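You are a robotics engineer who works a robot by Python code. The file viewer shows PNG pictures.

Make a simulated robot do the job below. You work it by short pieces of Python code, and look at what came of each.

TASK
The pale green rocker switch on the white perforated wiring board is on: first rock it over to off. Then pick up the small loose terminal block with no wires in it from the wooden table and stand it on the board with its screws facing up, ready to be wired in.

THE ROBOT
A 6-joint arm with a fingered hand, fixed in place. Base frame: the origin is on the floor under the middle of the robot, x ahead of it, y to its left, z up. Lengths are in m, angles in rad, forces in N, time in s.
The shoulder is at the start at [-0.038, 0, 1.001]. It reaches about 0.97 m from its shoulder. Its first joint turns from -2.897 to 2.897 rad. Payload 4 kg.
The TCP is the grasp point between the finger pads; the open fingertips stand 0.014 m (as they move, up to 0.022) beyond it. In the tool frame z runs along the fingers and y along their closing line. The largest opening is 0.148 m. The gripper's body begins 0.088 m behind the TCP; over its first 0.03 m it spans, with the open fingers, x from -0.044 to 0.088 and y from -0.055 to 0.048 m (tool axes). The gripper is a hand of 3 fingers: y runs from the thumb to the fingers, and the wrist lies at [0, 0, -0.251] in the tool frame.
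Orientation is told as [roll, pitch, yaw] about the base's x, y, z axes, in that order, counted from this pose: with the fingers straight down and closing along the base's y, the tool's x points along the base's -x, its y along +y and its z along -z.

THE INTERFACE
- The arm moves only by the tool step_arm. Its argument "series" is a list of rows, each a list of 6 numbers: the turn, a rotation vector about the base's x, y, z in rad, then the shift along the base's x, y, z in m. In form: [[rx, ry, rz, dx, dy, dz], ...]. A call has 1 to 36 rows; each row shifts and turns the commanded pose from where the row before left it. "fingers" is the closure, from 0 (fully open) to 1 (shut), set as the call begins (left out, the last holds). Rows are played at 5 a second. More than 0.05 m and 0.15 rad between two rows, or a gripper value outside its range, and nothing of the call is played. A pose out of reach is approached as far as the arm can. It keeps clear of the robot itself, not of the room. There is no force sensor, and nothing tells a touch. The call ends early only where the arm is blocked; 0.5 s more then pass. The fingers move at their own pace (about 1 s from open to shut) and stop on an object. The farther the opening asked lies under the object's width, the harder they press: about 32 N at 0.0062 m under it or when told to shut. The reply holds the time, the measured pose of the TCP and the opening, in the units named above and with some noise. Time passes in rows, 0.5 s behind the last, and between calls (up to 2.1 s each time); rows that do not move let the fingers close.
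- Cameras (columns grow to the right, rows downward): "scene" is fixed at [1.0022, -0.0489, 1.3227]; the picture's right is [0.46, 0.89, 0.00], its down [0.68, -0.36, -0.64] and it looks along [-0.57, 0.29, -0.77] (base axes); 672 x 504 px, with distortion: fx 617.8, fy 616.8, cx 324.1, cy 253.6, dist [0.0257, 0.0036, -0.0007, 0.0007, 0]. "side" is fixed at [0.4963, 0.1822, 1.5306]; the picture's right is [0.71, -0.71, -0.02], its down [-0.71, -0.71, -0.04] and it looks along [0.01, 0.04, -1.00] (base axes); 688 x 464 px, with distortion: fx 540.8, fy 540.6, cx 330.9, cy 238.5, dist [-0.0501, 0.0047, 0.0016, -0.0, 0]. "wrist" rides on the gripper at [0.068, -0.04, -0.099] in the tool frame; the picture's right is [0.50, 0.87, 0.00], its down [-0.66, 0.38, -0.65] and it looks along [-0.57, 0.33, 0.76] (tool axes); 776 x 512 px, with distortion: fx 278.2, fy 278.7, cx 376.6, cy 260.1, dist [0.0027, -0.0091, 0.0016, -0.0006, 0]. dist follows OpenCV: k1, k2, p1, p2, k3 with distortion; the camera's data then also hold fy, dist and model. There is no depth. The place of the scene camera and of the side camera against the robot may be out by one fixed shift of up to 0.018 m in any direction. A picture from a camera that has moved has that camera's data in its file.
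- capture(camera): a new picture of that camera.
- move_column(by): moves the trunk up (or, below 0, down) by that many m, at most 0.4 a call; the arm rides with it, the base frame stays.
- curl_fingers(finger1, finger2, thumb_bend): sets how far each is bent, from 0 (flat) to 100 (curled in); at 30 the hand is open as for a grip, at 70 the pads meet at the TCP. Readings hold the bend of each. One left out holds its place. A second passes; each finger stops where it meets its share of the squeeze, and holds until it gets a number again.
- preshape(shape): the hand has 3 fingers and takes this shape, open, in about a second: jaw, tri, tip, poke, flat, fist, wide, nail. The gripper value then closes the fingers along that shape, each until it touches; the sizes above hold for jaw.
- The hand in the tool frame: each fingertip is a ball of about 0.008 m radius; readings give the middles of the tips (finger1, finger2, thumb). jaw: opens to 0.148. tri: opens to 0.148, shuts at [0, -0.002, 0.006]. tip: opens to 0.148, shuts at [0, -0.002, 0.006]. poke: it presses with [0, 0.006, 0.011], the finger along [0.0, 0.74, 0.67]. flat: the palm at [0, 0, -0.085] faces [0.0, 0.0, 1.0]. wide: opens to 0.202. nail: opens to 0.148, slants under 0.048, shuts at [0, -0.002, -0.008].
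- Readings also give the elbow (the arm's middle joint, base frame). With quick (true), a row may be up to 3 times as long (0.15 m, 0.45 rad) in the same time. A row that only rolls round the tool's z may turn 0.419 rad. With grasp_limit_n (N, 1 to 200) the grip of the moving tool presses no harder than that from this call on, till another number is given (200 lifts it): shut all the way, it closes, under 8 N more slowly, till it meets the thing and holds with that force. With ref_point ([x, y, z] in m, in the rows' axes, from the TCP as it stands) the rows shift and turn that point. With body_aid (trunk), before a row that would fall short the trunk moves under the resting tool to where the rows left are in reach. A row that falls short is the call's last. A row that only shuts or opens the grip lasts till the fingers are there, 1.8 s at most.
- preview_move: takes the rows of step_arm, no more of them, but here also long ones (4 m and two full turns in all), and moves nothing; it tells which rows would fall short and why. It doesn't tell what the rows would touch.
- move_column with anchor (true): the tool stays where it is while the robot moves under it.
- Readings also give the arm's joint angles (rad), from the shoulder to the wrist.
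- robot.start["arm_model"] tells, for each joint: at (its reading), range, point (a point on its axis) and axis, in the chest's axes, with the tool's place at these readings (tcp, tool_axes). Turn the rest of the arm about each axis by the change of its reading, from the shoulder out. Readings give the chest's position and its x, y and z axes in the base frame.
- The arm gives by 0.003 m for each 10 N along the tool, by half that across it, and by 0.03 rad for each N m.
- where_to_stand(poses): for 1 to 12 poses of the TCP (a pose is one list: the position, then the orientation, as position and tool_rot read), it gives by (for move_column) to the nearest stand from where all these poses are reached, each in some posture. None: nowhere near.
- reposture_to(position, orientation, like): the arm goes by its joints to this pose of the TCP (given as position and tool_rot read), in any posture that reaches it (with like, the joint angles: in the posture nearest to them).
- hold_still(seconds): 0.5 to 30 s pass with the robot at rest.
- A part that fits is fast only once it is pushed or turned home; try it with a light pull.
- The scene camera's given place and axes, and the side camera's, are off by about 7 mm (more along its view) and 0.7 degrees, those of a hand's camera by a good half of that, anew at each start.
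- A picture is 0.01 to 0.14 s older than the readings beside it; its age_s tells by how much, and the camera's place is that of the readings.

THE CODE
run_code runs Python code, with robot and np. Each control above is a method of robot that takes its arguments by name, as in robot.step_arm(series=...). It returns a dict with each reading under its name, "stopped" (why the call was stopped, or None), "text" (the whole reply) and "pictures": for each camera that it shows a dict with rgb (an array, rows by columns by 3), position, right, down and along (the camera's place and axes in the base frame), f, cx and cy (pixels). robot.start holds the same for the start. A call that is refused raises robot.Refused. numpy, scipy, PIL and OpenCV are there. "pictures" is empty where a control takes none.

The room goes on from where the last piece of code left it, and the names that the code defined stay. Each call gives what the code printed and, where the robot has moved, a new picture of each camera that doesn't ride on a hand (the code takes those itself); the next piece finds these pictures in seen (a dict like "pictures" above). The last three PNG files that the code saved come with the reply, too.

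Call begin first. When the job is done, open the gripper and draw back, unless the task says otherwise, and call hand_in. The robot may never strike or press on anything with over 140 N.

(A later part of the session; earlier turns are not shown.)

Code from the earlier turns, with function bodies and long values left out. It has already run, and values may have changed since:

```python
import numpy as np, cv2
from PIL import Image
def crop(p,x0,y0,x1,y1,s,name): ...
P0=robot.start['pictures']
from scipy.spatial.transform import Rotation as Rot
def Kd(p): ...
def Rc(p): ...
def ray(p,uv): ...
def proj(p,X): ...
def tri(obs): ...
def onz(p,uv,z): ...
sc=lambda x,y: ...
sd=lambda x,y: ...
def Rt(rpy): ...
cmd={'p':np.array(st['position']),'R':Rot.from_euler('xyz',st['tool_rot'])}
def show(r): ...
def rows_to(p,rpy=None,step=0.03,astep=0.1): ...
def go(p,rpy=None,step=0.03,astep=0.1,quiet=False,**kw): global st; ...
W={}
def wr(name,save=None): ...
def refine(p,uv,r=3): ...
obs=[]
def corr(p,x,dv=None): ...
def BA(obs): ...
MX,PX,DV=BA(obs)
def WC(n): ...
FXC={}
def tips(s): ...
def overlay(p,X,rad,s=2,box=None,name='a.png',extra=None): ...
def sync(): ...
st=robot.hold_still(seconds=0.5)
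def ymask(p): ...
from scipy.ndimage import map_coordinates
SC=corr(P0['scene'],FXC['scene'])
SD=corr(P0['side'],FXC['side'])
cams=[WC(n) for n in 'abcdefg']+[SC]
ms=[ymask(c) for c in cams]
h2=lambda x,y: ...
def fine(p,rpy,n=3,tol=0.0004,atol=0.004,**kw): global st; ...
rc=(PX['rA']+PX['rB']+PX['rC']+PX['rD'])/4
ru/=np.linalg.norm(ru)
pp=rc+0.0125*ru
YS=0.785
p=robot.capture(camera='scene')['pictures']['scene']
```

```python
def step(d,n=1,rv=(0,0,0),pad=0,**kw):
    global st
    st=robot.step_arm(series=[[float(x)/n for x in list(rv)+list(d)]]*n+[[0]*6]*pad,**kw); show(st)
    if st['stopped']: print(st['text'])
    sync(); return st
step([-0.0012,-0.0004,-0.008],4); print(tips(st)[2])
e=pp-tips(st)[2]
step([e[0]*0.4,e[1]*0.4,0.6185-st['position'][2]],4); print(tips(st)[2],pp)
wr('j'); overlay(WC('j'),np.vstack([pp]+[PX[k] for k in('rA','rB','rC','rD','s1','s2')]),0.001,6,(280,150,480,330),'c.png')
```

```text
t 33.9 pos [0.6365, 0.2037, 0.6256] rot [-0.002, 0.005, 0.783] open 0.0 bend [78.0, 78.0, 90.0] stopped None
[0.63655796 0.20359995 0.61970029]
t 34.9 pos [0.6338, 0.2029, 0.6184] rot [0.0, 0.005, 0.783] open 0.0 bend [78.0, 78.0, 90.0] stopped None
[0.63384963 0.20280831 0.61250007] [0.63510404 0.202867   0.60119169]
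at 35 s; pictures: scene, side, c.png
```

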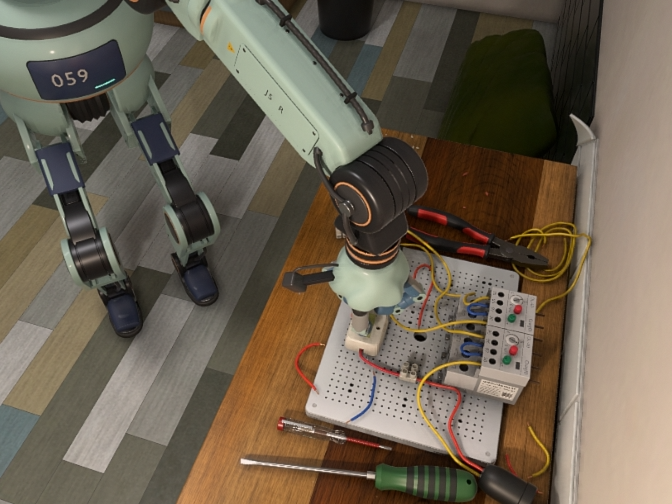

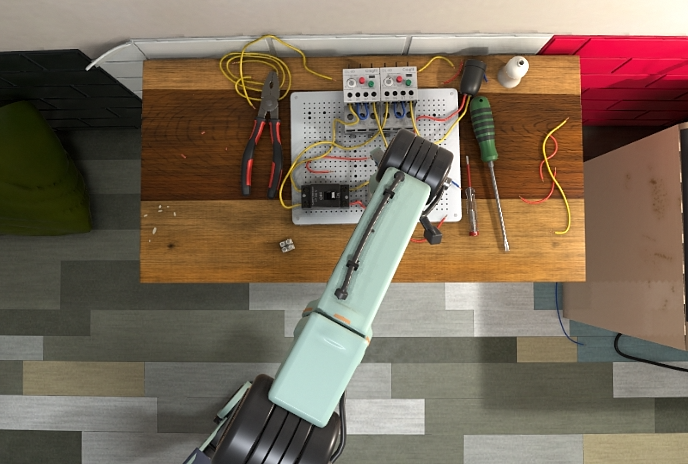

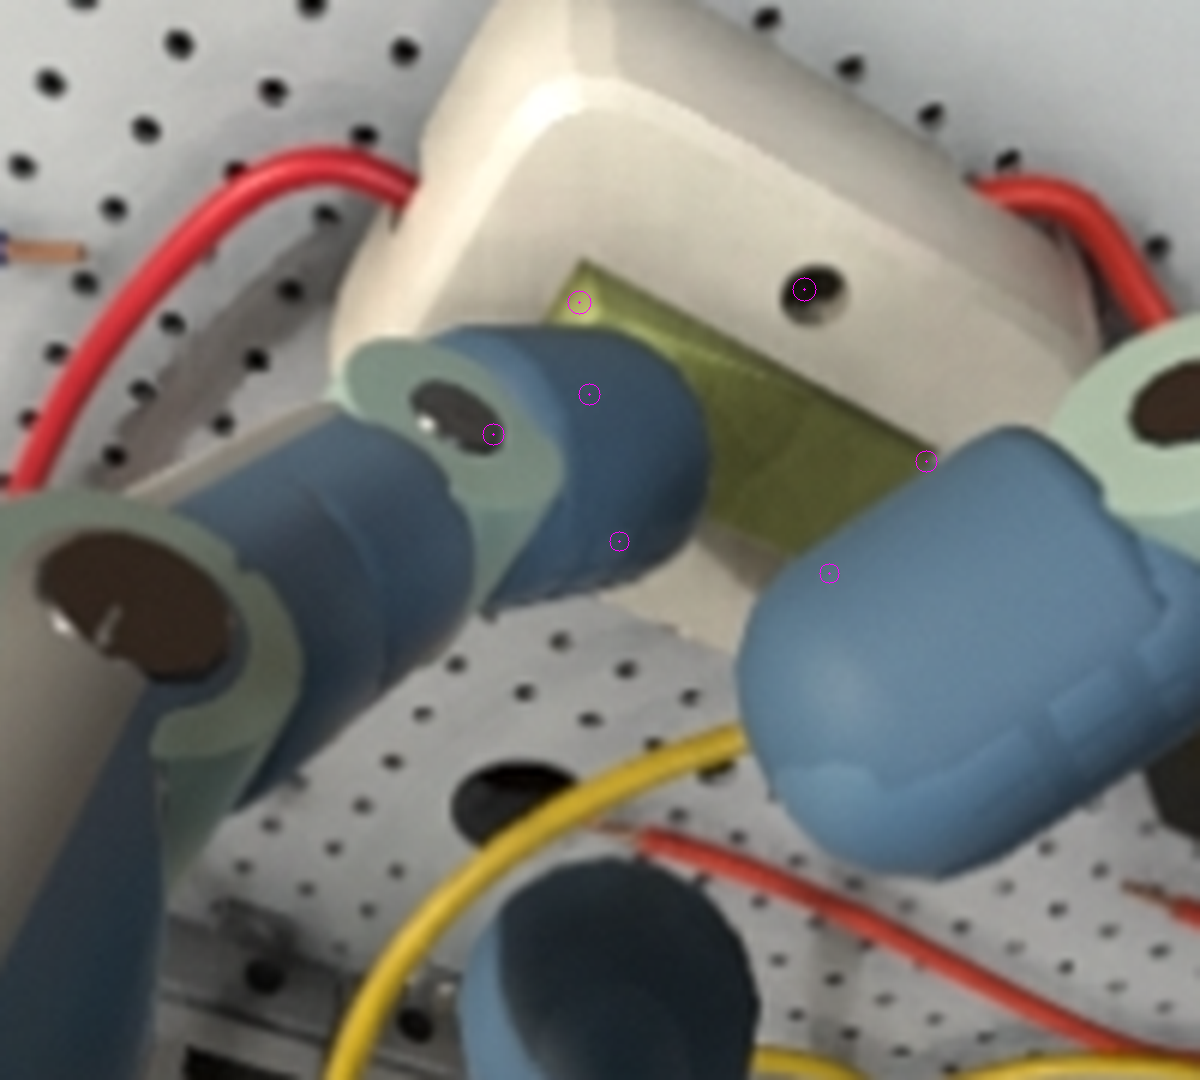

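```python
ims=[]
def snap(n,box=(310,160,460,270),s=5):
    p=wr(n); return np.array(Image.fromarray(p['rgb']).crop(box).resize(((box[2]-box[0])*s,(box[3]-box[1])*s),Image.LANCZOS))
for i in range(4):
    step([0.0002,-0.0001,-0.0015],1,pad=1); print(st['fingertips'][2],tips(st)[2].round(4)); ims.append(snap('p%d'%i))
Image.fromarray(np.vstack([np.hstack(ims[:2]),np.hstack(ims[2:])])).save('a.png')
```

```text
t 35.4 pos [0.6346, 0.2019, 0.6178] rot [0.0, 0.005, 0.783] open 0.0 bend [78.0, 78.0, 90.0] stopped None
[0.0, -0.0001, 0.0059] [0.6346 0.2018 0.6119]
t 35.9 pos [0.6353, 0.2013, 0.6174] rot [-0.002, 0.005, 0.783] open 0.0 bend [78.0, 78.0, 90.0] stopped None
[0.0, -0.0001, 0.0059] [0.6354 0.2012 0.6115]
t 36.8 pos [0.6354, 0.2014, 0.6169] rot [-0.002, 0.003, 0.783] open 0.0 bend [78.0, 78.0, 90.0] stopped None
[-0.0004, 0.0011, 0.0055] [0.6349 0.2024 0.6114]
t 37.6 pos [0.6363, 0.2017, 0.6144] rot [-0.002, 0.005, 0.783] open 0.0 bend [78.0, 78.0, 89.0] stopped None
[-0.0007, -0.0001, 0.0059] [0.6369 0.2021 0.6085]
at 38 s; pictures: scene, side, a.png
```

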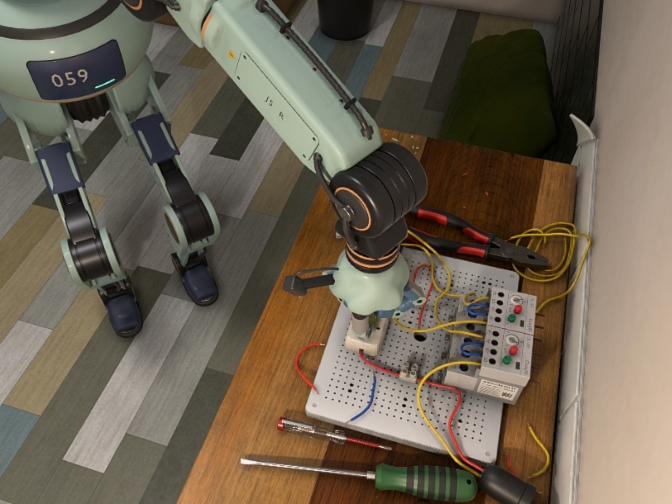

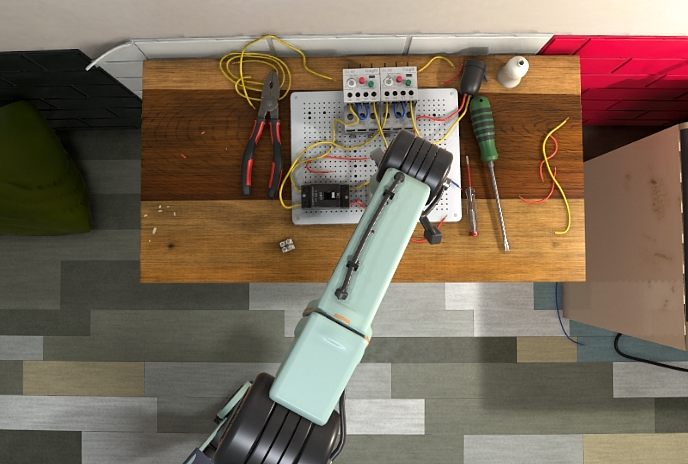

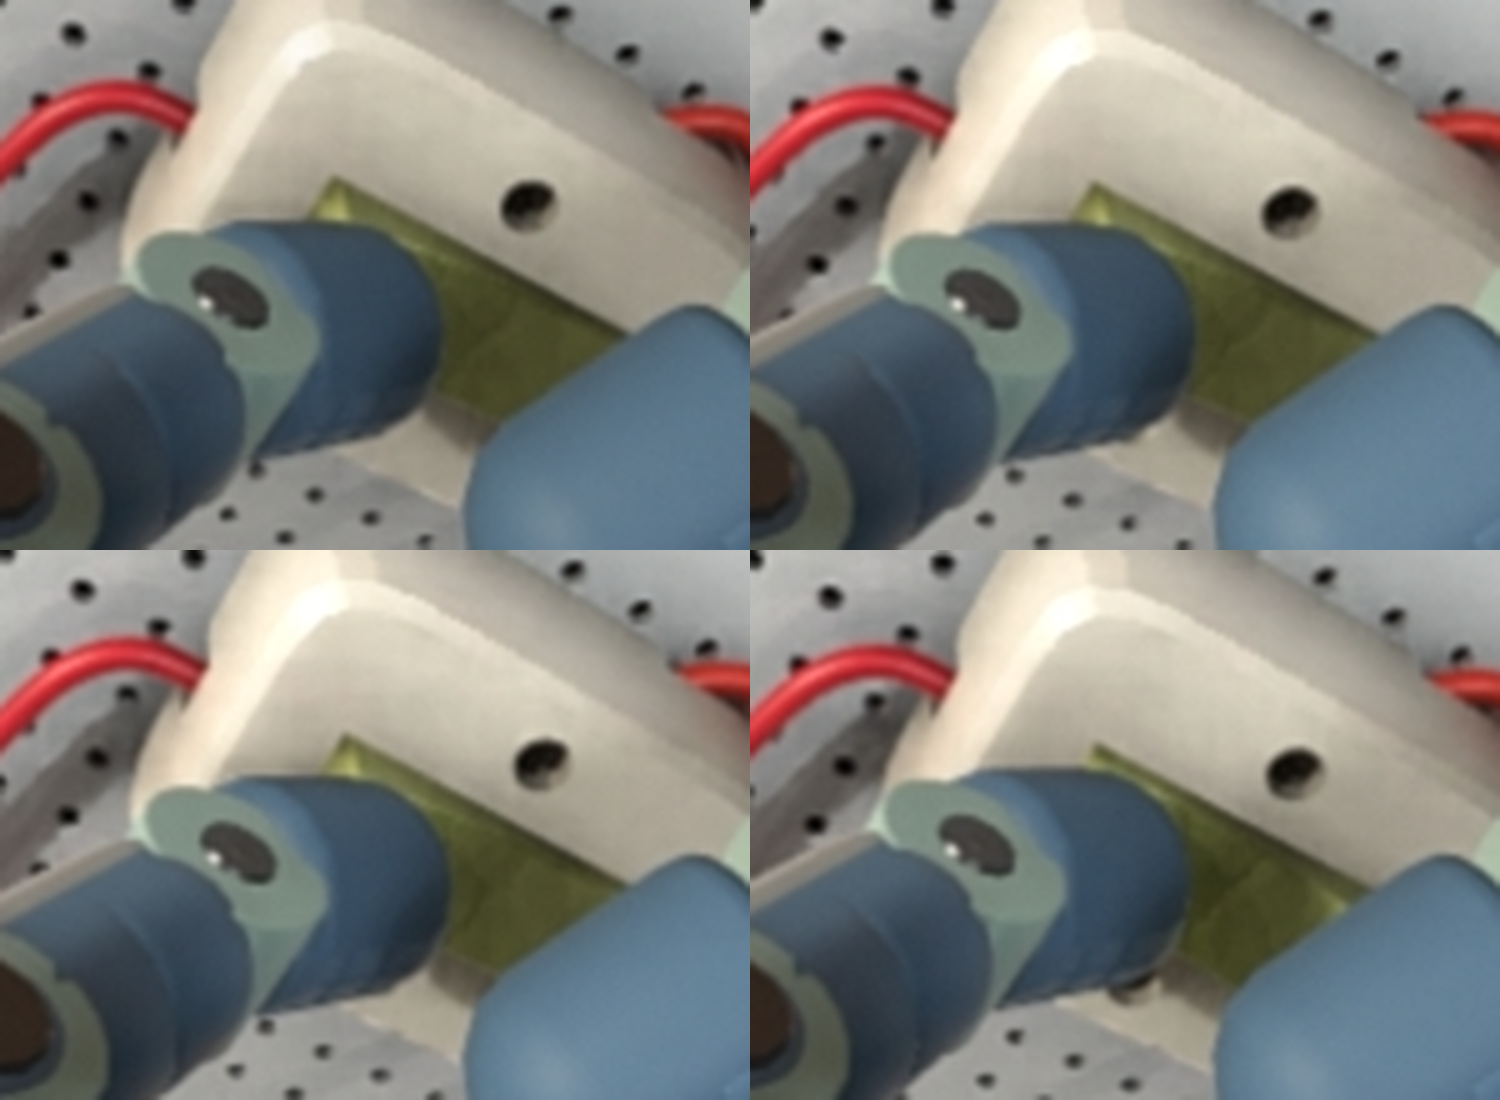

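```python
step([0,0,0.025],4); 
wr('k'); overlay(WC('k'),np.vstack([PX[k] for k in('rA','rB','rC','rD','s1','s2')]),0.001,6,(280,150,480,330),'c.png')
step([0,0,0.07],3)
go([0.52,0.23,0.72],[0,0,0.4])
p=robot.capture(camera='scene')['pictures']['scene']
a=np.array(Image.fromarray(P0['scene']['rgb']).crop((335,295,395,365)).resize((720,840),Image.LANCZOS))
b=np.array(Image.fromarray(p['rgb']).crop((335,295,395,365)).resize((720,840),Image.LANCZOS))
Image.fromarray(np.hstack([a,b])).save('a.png')
```

```text
t 38.8 pos [0.6359, 0.2019, 0.6367] rot [-0.002, 0.005, 0.783] open 0.0 bend [78.0, 78.0, 91.0] stopped None
t 39.9 pos [0.636, 0.2047, 0.7064] rot [-0.002, 0.001, 0.783] open 0.0 bend [78.0, 78.0, 91.0] stopped None
t 41.2 pos [0.5204, 0.23, 0.7192] rot [-0.005, -0.006, 0.397] open 0.0 bend [78.0, 78.0, 91.0] stopped None
at 41 s; pictures: scene, side, c.png, a.png
```

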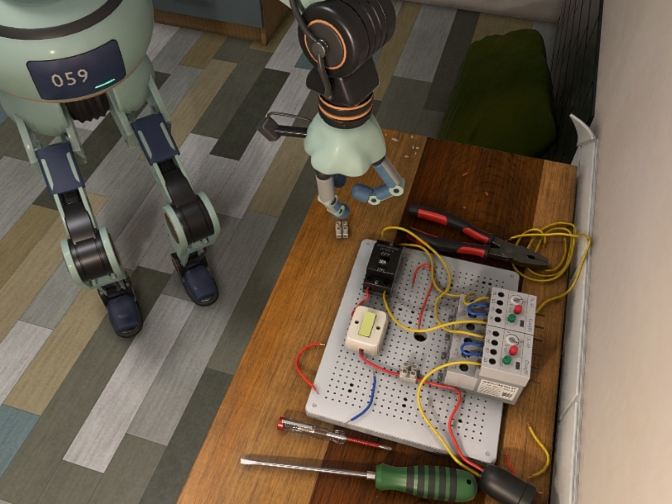

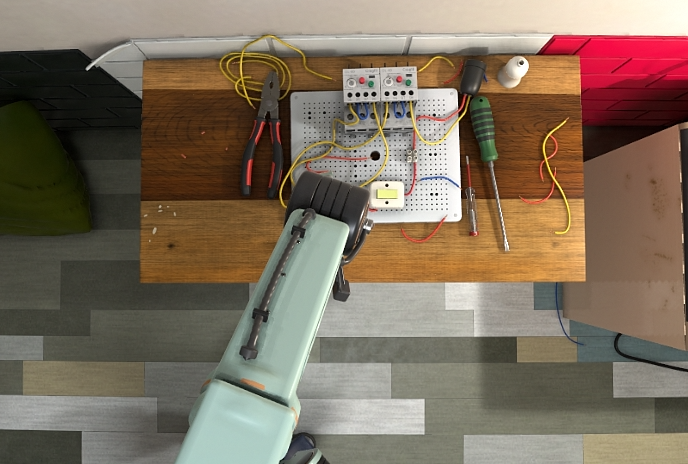

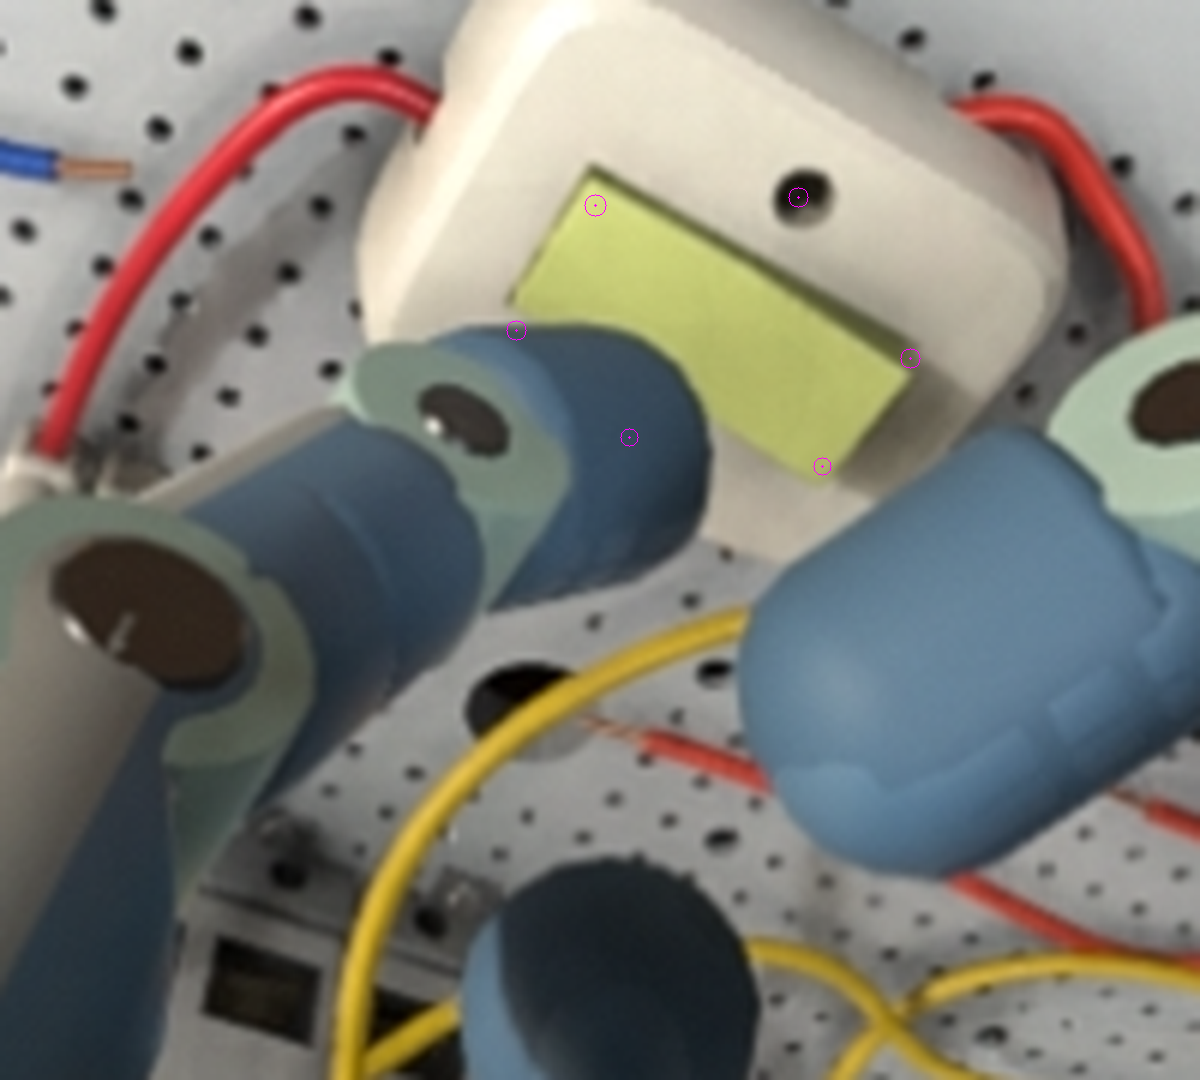

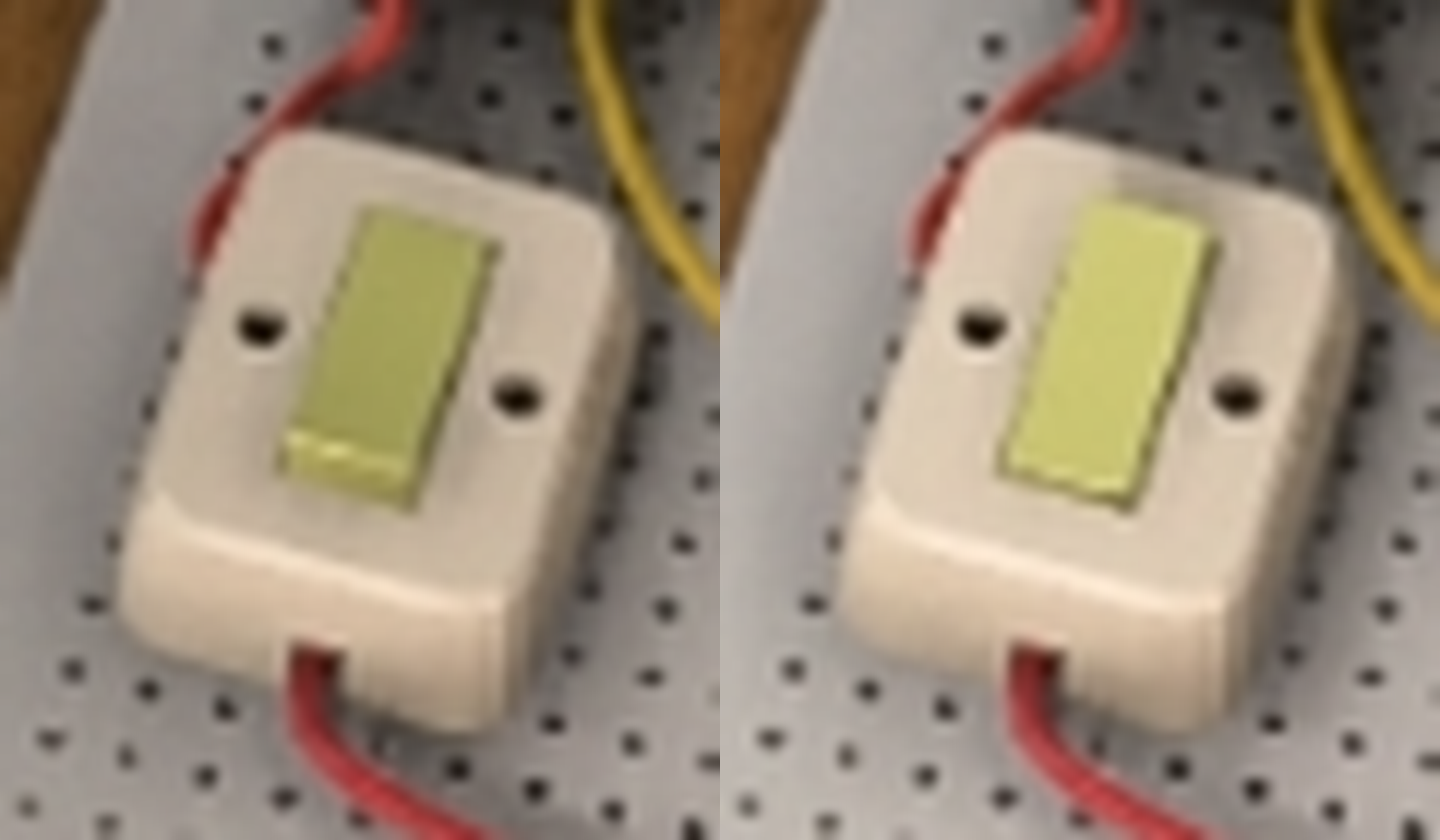

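```python
bc=(PX['k1']+PX['k2']+PX['k3']+PX['k4'])/4
bu=(PX['k4']-PX['k1']+PX['k3']-PX['k2'])/2; bv=(PX['k2']-PX['k1']+PX['k3']-PX['k4'])/2
print(bc,bu,bv,np.arctan2(bu[1],bu[0]),np.arctan2(bv[1],bv[0])-np.pi/2)
go([bc[0],bc[1],0.70],[0,0,-0.41])
ims=[]
for sh in ('jaw','tip','nail'):
    st=robot.preshape(shape=sh); print(sh,st['opening'],st['fingertips'])
    for f in (0.6,0.75,0.85,1.0):
        st=robot.step_arm(series=[[0]*6]*3,fingers=f,grasp_limit_n=5); print('  ',f,st['opening'],st['bend'],st['fingertips'])
        if f in(0.75,1.0): ims.append(snap('t',(230,130,530,380),2))
Image.fromarray(np.vstack([np.hstack(ims[0::2]),np.hstack(ims[1::2])])).save('a.png')
```

```text
[0.43977588 0.27405111 0.57849202] [ 1.04209586e-02 -4.73579037e-03  2.29155688e-05] [ 0.00442761  0.00970265 -0.0007774 ] -0.4265472460423652 -0.4281053795606198
t 43.5 pos [0.4393, 0.27, 0.7012] rot [0.002, -0.001, -0.411] open 0.0 bend [78.0, 78.0, 91.0] stopped None
jaw 0.1435 [[0.0695, 0.0404, 0.0067], [-0.0695, 0.0388, 0.0058], [0.0006, -0.0795, 0.0066]]
   0.6 0.06 [54.0, 54.0, 54.0] [[0.0321, 0.0175, 0.0046], [-0.0321, 0.0184, 0.0059], [0.0004, -0.0368, 0.0062]]
   0.75 0.0362 [60.0, 60.0, 61.0] [[0.0228, 0.0142, 0.0059], [-0.0238, 0.0135, 0.0055], [0.0003, -0.0259, 0.0057]]
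   0.85 0.0221 [66.0, 66.0, 64.0] [[0.0154, 0.0079, 0.0051], [-0.0149, 0.0077, 0.0044], [0.0002, -0.0178, 0.0052]]
   1.0 0.0 [70.0, 70.0, 70.0] [[0.0059, 0.0035, 0.0065], [-0.0059, 0.004, 0.0057], [-0.0003, -0.0069, 0.0064]]
tip 0.1381 [[0.0686, 0.0392, 0.0068], [-0.0679, 0.0393, 0.0077], [-0.0003, -0.0759, 0.0078]]
   0.6 0.058 [54.0, 54.0, 54.0] [[0.0327, 0.0196, 0.0057], [-0.0314, 0.0176, 0.0054], [0.0003, -0.0373, 0.0062]]
   0.75 0.0359 [61.0, 60.0, 61.0] [[0.0222, 0.0138, 0.006], [-0.0228, 0.0128, 0.0053], [0.0006, -0.0267, 0.0059]]
   0.85 0.0208 [65.0, 65.0, 64.0] [[0.0147, 0.0093, 0.0052], [-0.015, 0.0089, 0.0058], [0.0, -0.0191, 0.0059]]
   1.0 0.0 [70.0, 70.0, 70.0] [[0.007, 0.004, 0.0062], [-0.0056, 0.004, 0.0069], [0.001, -0.0068, 0.0059]]
nail 0.1407 [[0.0647, 0.0386, 0.0085], [-0.0686, 0.0405, 0.007], [-0.0011, -0.0787, 0.0084]]
   0.6 0.0584 [56.0, 56.0, 46.0] [[0.032, 0.0174, -0.0018], [-0.0321, 0.0193, -0.003], [-0.0001, -0.038, -0.0012]]
   0.75 0.0371 [64.0, 65.0, 53.0] [[0.0227, 0.0135, -0.0071], [-0.022, 0.0136, -0.0083], [0.0, -0.0266, -0.0077]]
   0.85 0.0214 [70.0, 70.0, 58.0] [[0.0158, 0.0088, -0.0074], [-0.0159, 0.0086, -0.0072], [-0.0001, -0.0194, -0.008]]
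   1.0 0.0 [74.0, 74.0, 64.0] [[0.0067, 0.0039, -0.0068], [-0.0063, 0.0038, -0.0074], [0.0001, -0.0069, -0.0081]]
at 67 s; pictures: scene, side, a.png
```

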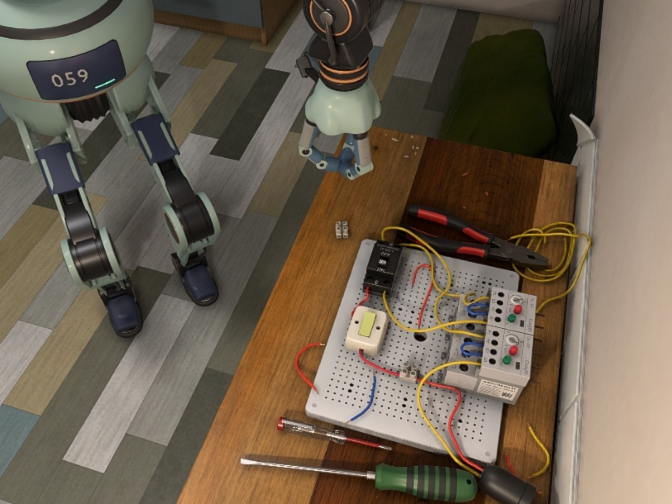

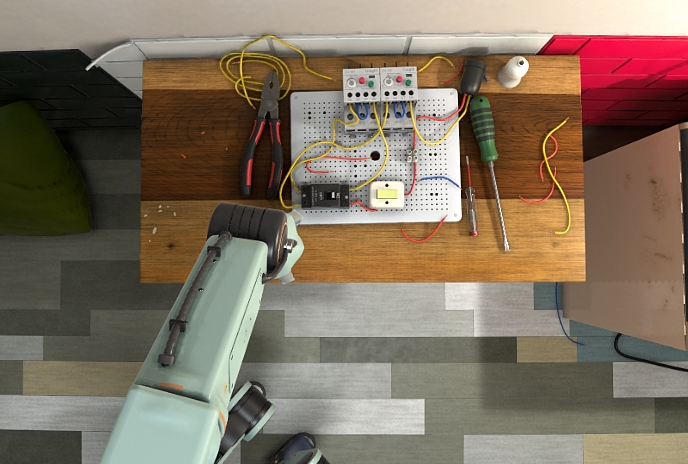

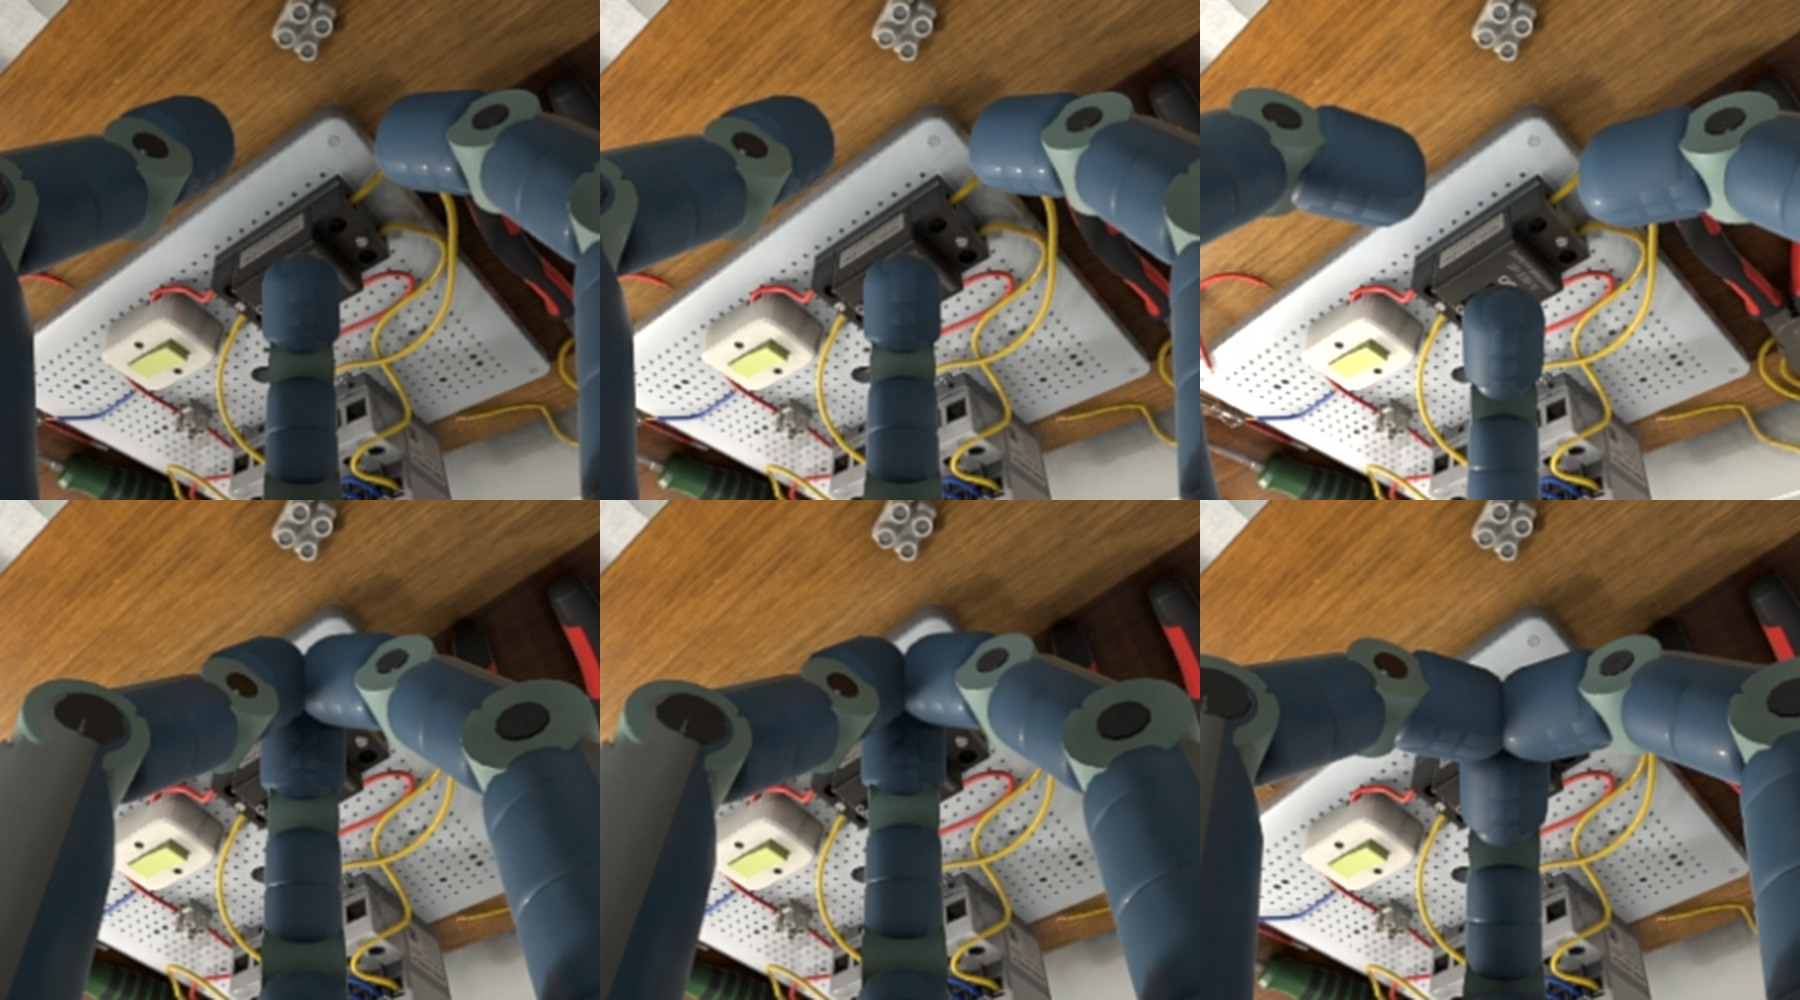

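```python
st=robot.preshape(shape='jaw')
YB=-0.427+np.pi/2
sync(); go([bc[0],bc[1],0.70],[0,0,YB],fingers=0.6)
sync(); go([bc[0],bc[1],0.64],[0,0,YB],step=0.02); st=robot.hold_still(seconds=0.5)
def blockview(n,name,r=45,s=10):
    wr(n); u=proj(WC(n),bc-[0,0,0.005])[0]; box=(int(u[0])-r,int(u[1])-r,int(u[0])+r,int(u[1])+r)
    overlay(WC(n),np.vstack([PX[k] for k in('k1','k2','k3','k4')]),0.0005,s,box,name); print(n,box)
blockview('m','a.png')
go([bc[0]-0.03,bc[1]-0.06,0.625],[0,0,YB],step=0.02); st=robot.hold_still(seconds=0.5)
blockview('n','b.png')
go([bc[0],bc[1],0.64],[0,0,YB],step=0.02); go([bc[0],bc[1],0.612],[0,0,YB],step=0.01); st=robot.hold_still(seconds=0.5)
blockview('o','c.png',60,8)
```

```text
t 71.4 pos [0.4408, 0.2768, 0.6995] rot [-0.002, -0.002, 1.15] open 0.0572 bend [54.0, 54.0, 54.0] stopped None
t 72.3 pos [0.4374, 0.2713, 0.6398] rot [0.0, -0.002, 1.14] open 0.0572 bend [54.0, 54.0, 54.0] stopped None
m (329, 131, 419, 221)
t 74.1 pos [0.409, 0.2124, 0.6242] rot [0.0, -0.003, 1.138] open 0.0572 bend [54.0, 54.0, 54.0] stopped None
n (286, 213, 376, 303)
t 75.8 pos [0.4386, 0.2732, 0.6403] rot [0.002, 0.001, 1.14] open 0.0572 bend [54.0, 54.0, 54.0] stopped None
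t 76.8 pos [0.4382, 0.2726, 0.6108] rot [0.002, 0.001, 1.139] open 0.0572 bend [54.0, 54.0, 54.0] stopped None
o (315, 136, 435, 256)
at 77 s; pictures: scene, side, a.png, b.png, c.png
```

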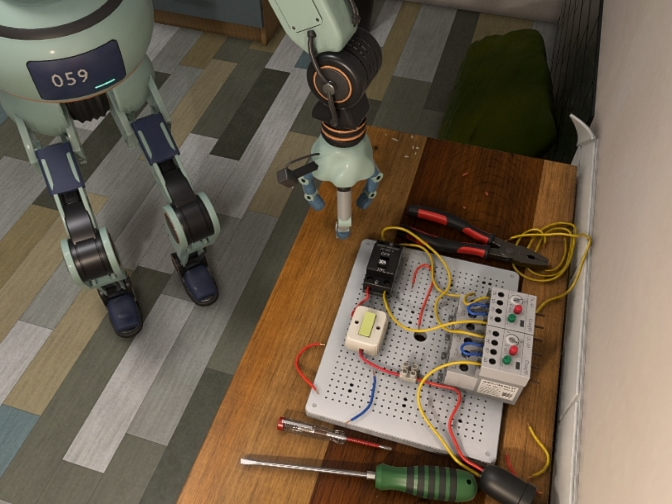

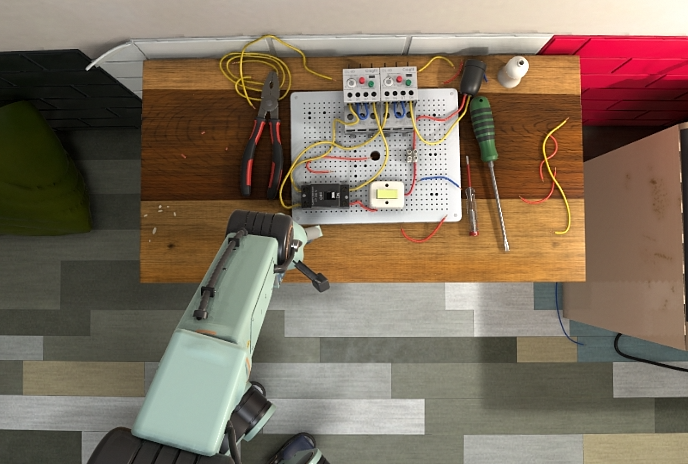

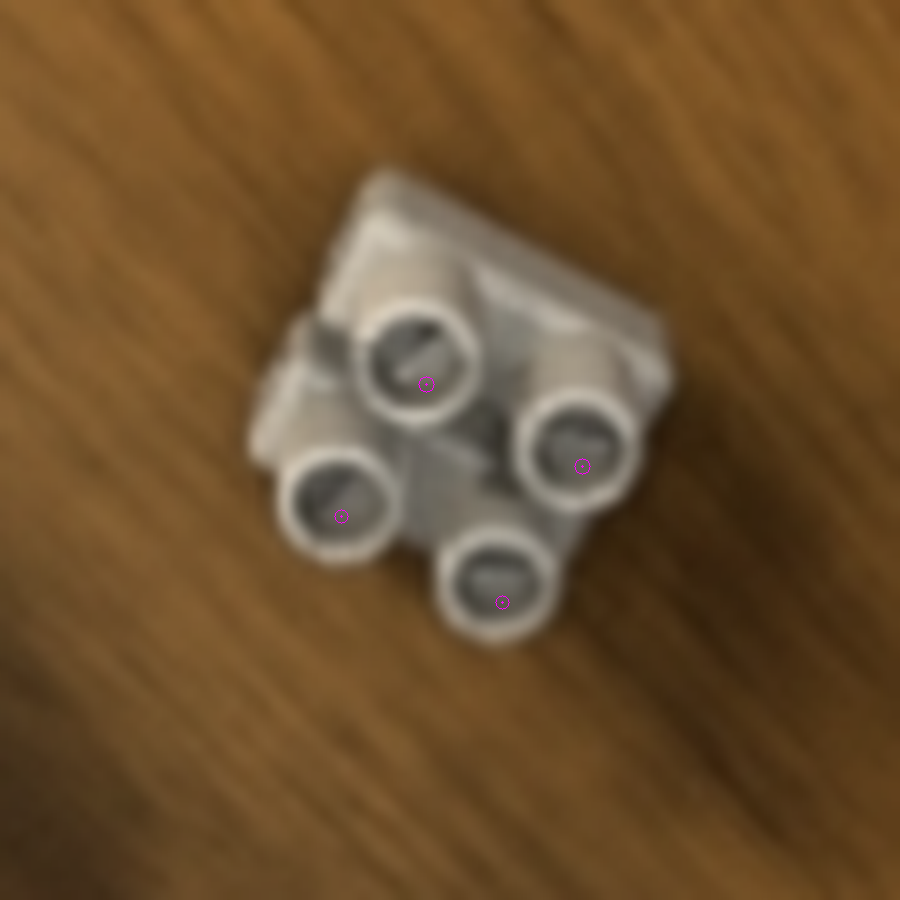

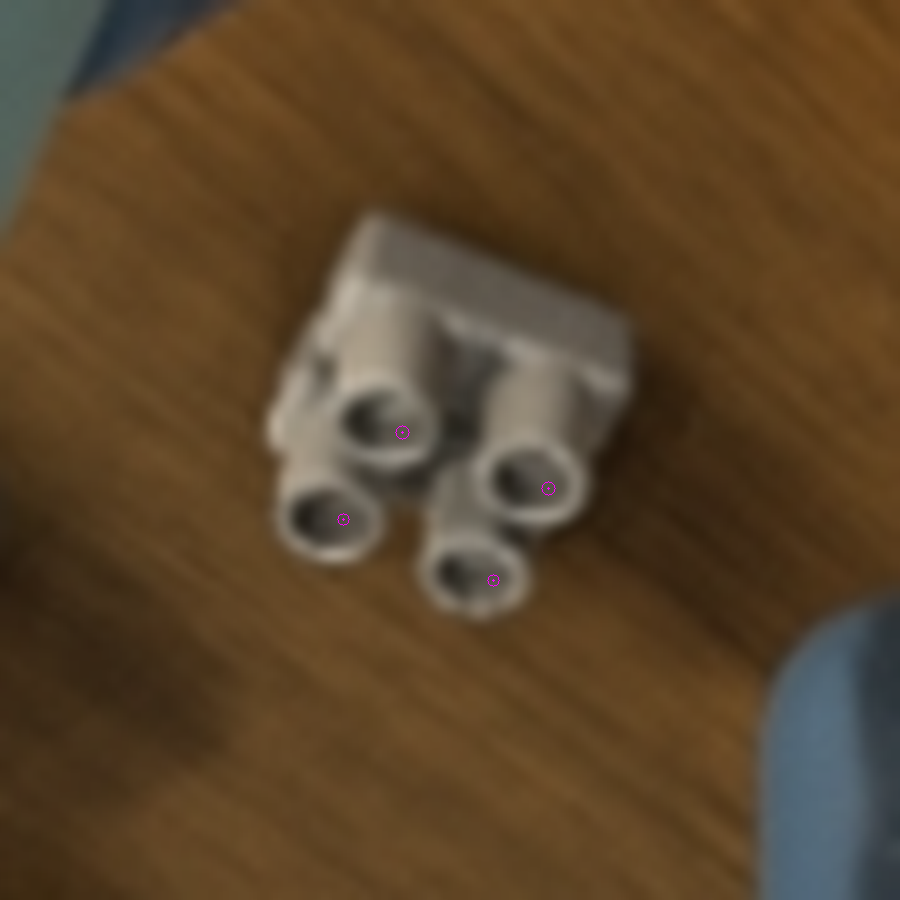

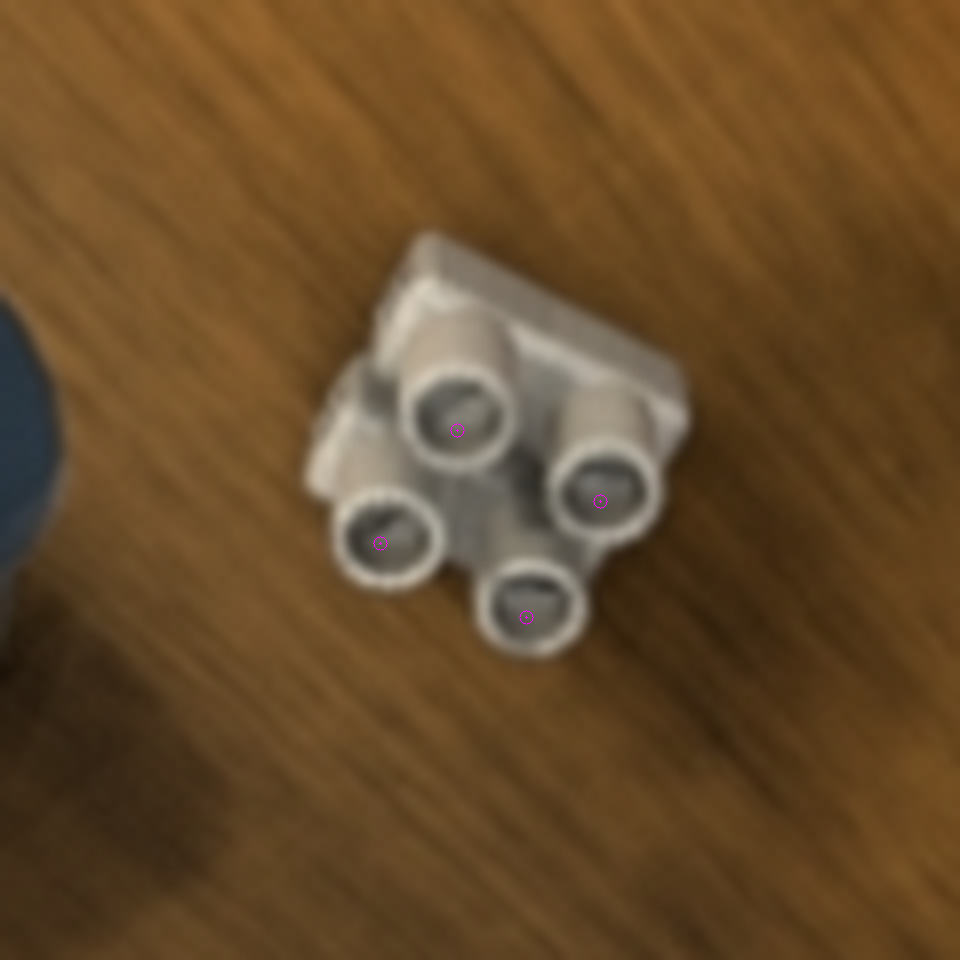

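```python
B={'m':((329,131),10,dict(k4=(417,362),k1=(576,451),k3=(339,505),k2=(497,586),b0=(385,170),b1=(663,322),t0=(385,215),t1=(675,378),t3=(248,447))),
'n':((286,213),10,dict(k4=(385,425),k1=(531,482),k3=(329,521),k2=(475,575),b0=(373,212),b1=(632,320),t0=(352,280),t1=(630,390),t3=(267,437))),
'o':((315,136),8,dict(k4=(459,417),k1=(605,490),k3=(388,538),k2=(532,608),b0=(430,232),b1=(682,365),t0=(428,280),t1=(692,418),t3=(304,480)))}
obs2=list(obs)
for n,(o,s,d) in B.items():
    for k,q in d.items(): obs2.append((n,k,(o[0]+q[0]/s-.5,o[1]+q[1]/s-.5)))
MX,PX,DV=BA(obs2)
bc=(PX['k1']+PX['k2']+PX['k3']+PX['k4'])/4
bu=(PX['k4']-PX['k1']+PX['k3']-PX['k2'])/2; bv=(PX['k2']-PX['k1']+PX['k3']-PX['k4'])/2
print(bc,bu,bv,np.arctan2(bu[1],bu[0]),np.arctan2(bv[1],bv[0])-np.pi/2)
eu=np.array([np.cos(-0.43),np.sin(-0.43),0]); ev=np.array([-eu[1],eu[0],0])
for k in('b0','b1','t0','t1','t3'): print(k,round((PX[k]-bc)@eu,4),round((PX[k]-bc)@ev,4),PX[k][2].round(4))
# table plane from wood grain
def planez(n1,n2,c,zs=np.arange(0.552,0.572,0.0005),r=0.02):
    g=np.mgrid[-r:r:0.0005,-r:r:0.0005].reshape(2,-1).T; out=[]
    for z in zs:
        X=np.c_[g+c,np.full(len(g),z)]; v=[]
        for n in(n1,n2):
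            im=W[n]['rgb'].astype(np.float32).mean(2); im=cv2.GaussianBlur(im,(0,0),0.8)-cv2.GaussianBlur(im,(0,0),4)
            v.append(map_coordinates(im,proj(WC(n),X)[:,::-1].T,order=1))
        out.append(np.corrcoef(*v)[0,1])
    return zs[np.argmax(out)].round(4),round(max(out),2)
for pr in (('g','m'),('g','e'),('a','g'),('c','g')):
    print(pr,[planez(*pr,c) for c in([0.44,0.225],[0.40,0.30],[0.43,0.32])])
```

```text
mount [-0.0012  0.0056  0.0014 -0.0023 -0.0044  0.0015] sd [0.0005 0.0008 0.0009 0.002  0.0024 0.0024] rms 0.23776388626881872
[[-0.0001  0.0001 -0.      0.0002  0.0002  0.0008]
 [-0.0003  0.0007 -0.0002  0.0002  0.001   0.0005]
 [ 0.0006 -0.      0.0001 -0.0003 -0.0018 -0.0004]
 [ 0.0002 -0.0004  0.0001 -0.002  -0.0011 -0.001 ]
 [ 0.      0.0002  0.      0.0012 -0.0004  0.0003]
 [ 0.     -0.0003 -0.0001  0.      0.0003 -0.0007]
 [-0.0002 -0.0005 -0.     -0.0007  0.0007 -0.0003]
 [-0.0001  0.0002  0.0001  0.0005  0.0001  0.0002]
 [-0.0005 -0.     -0.0001 -0.0001  0.001   0.0004]
 [ 0.0005  0.0001  0.      0.0001 -0.0007 -0.0004]]
b0 [0.446  0.2609 0.5622] [0.0004 0.0008 0.0017]
b1 [0.427  0.269  0.5623] [0.0005 0.0008 0.0017]
cBL [0.6401 0.4505 0.5742] [0.0011 0.0015 0.0017]
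cBR [0.839  0.2561 0.5755] [0.0021 0.0012 0.0022]
cFL [0.4884 0.2935 0.575 ] [0.0005 0.0007 0.0013]
cFR [0.6873 0.1005 0.5755] [0.0011 0.0008 0.0019]
h1 [0.6139 0.2737 0.5749] [0.0006 0.0007 0.0016]
h2 [0.6262 0.2864 0.575 ] [0.0007 0.0007 0.0016]
h3 [0.639  0.2742 0.5747] [0.0007 0.0007 0.0016]
hA1 [0.6911 0.1496 0.5748] [0.0011 0.0007 0.0018]
hA2 [0.6849 0.1558 0.5746] [0.001  0.0007 0.0018]
hB1 [0.7405 0.2006 0.5746] [0.0012 0.0008 0.0019]
hB2 [0.7339 0.2068 0.5749] [0.0012 0.0008 0.0018]
hole [0.6642 0.2747 0.5746] [0.0009 0.0008 0.0016]
k1 [0.4329 0.271  0.5789] [0.0004 0.0007 0.0014]
k2 [0.437  0.2808 0.5785] [0.0004 0.0007 0.0013]
k3 [0.4475 0.276  0.5787] [0.0004 0.0007 0.0014]
k4 [0.4431 0.2664 0.5791] [0.0004 0.0006 0.0013]
knot [0.2899 0.4239 0.5604] [0.0013 0.002  0.0022]
rA [0.6087 0.2193 0.5988] [0.0005 0.0005 0.0013]
rB [0.6191 0.2293 0.5988] [0.0006 0.0006 0.0013]
rC [0.6336 0.1944 0.6021] [0.0006 0.0006 0.0014]
rD [0.6439 0.2045 0.6022] [0.0008 0.0006 0.0015]
s1 [0.6161 0.2008 0.5971] [0.0006 0.0005 0.0013]
s2 [0.6374 0.2218 0.5973] [0.0006 0.0006 0.0013]
t0 [0.4459 0.2606 0.5709] [0.0004 0.0008 0.0018]
t1 [0.4266 0.2696 0.5697] [0.0005 0.0008 0.0016]
t3 [0.4538 0.2774 0.5686] [0.0005 0.0009 0.0017]
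[0.44011732 0.27355719 0.57877971] [ 0.01035565 -0.00470998  0.00020181] [ 0.00422584  0.00971428 -0.0004098 ] -0.4268569826831974 -0.41032110392586874
b0 0.0106 -0.0091 0.5622
b1 -0.01 -0.0096 0.5623
t0 0.0107 -0.0094 0.5709
t1 -0.0107 -0.0092 0.5697
t3 0.0108 0.0092 0.5686
('g', 'm') [(np.float64(0.563), np.float64(0.77)), (np.float64(0.562), np.float64(0.71)), (np.float64(0.561), np.float64(0.96))]
('g', 'e') [(np.float64(0.561), np.float64(0.92)), (np.float64(0.562), np.float64(0.89)), (np.float64(0.5615), np.float64(0.93))]
('a', 'g') [(np.float64(0.561), np.float64(0.9)), (np.float64(0.561), np.float64(0.92)), (np.float64(0.561), np.float64(0.97))]
('c', 'g') [(np.float64(0.562), np.float64(0.93)), (np.float64(0.5625), np.float64(0.71)), (np.float64(0.5615), np.float64(0.87))]
at 77 s; pictures: none, as the robot has not moved
```

```python
gp=bc-0.002*eu; gp[2]=0.5815; print(gp)
sync()
e=gp-cmd['p']
step([e[0]*0.7,e[1]*0.7,-0.015],4,rv=(0,0,0.003),fingers=0.68,grasp_limit_n=5)
e=gp-cmd['p']; print(e)
step([e[0]*0.5,e[1]*0.5,e[2]+0.004],4)
e=gp-cmd['p']; print(e)
step([e[0]*0.5,e[1]*0.5,e[2]],3,pad=1)
print(gp-cmd['p'],st['fingertips'])
def views(n):
    wr(n); overlay(WC(n),tips(st),0.008,5,(270,140,490,330),'c.png')
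    p=robot.capture(camera='scene')['pictures']['scene']; c=corr(p,FXC['scene']); u=proj(c,np.array(st['position']))[0].astype(int)
    crop(p,u[0]-45,u[1]-45,u[0]+45,u[1]+45,9,'a.png')
views('q')
```

```text
[0.43829938 0.27439094 0.5815    ]
t 78.5 pos [0.4387, 0.2742, 0.5973] rot [0.002, 0.001, 1.14] open 0.0465 bend [58.0, 58.0, 57.0] stopped None
[-0.00040062  0.00019094 -0.0158    ]
t 79.6 pos [0.4379, 0.2752, 0.5853] rot [0.002, 0.001, 1.14] open 0.0471 bend [58.0, 57.0, 57.0] stopped None
[ 0.00039938 -0.00080906 -0.0038    ]
t 80.5 pos [0.4376, 0.2749, 0.5828] rot [0.002, 0.001, 1.14] open 0.0471 bend [58.0, 57.0, 57.0] stopped None
[ 0.00069938 -0.00050906 -0.0013    ] [[0.0264, 0.0161, 0.0064], [-0.0273, 0.0165, 0.0052], [0.0, -0.0317, 0.0059]]
at 81 s; pictures: scene, side, c.png, a.png
```

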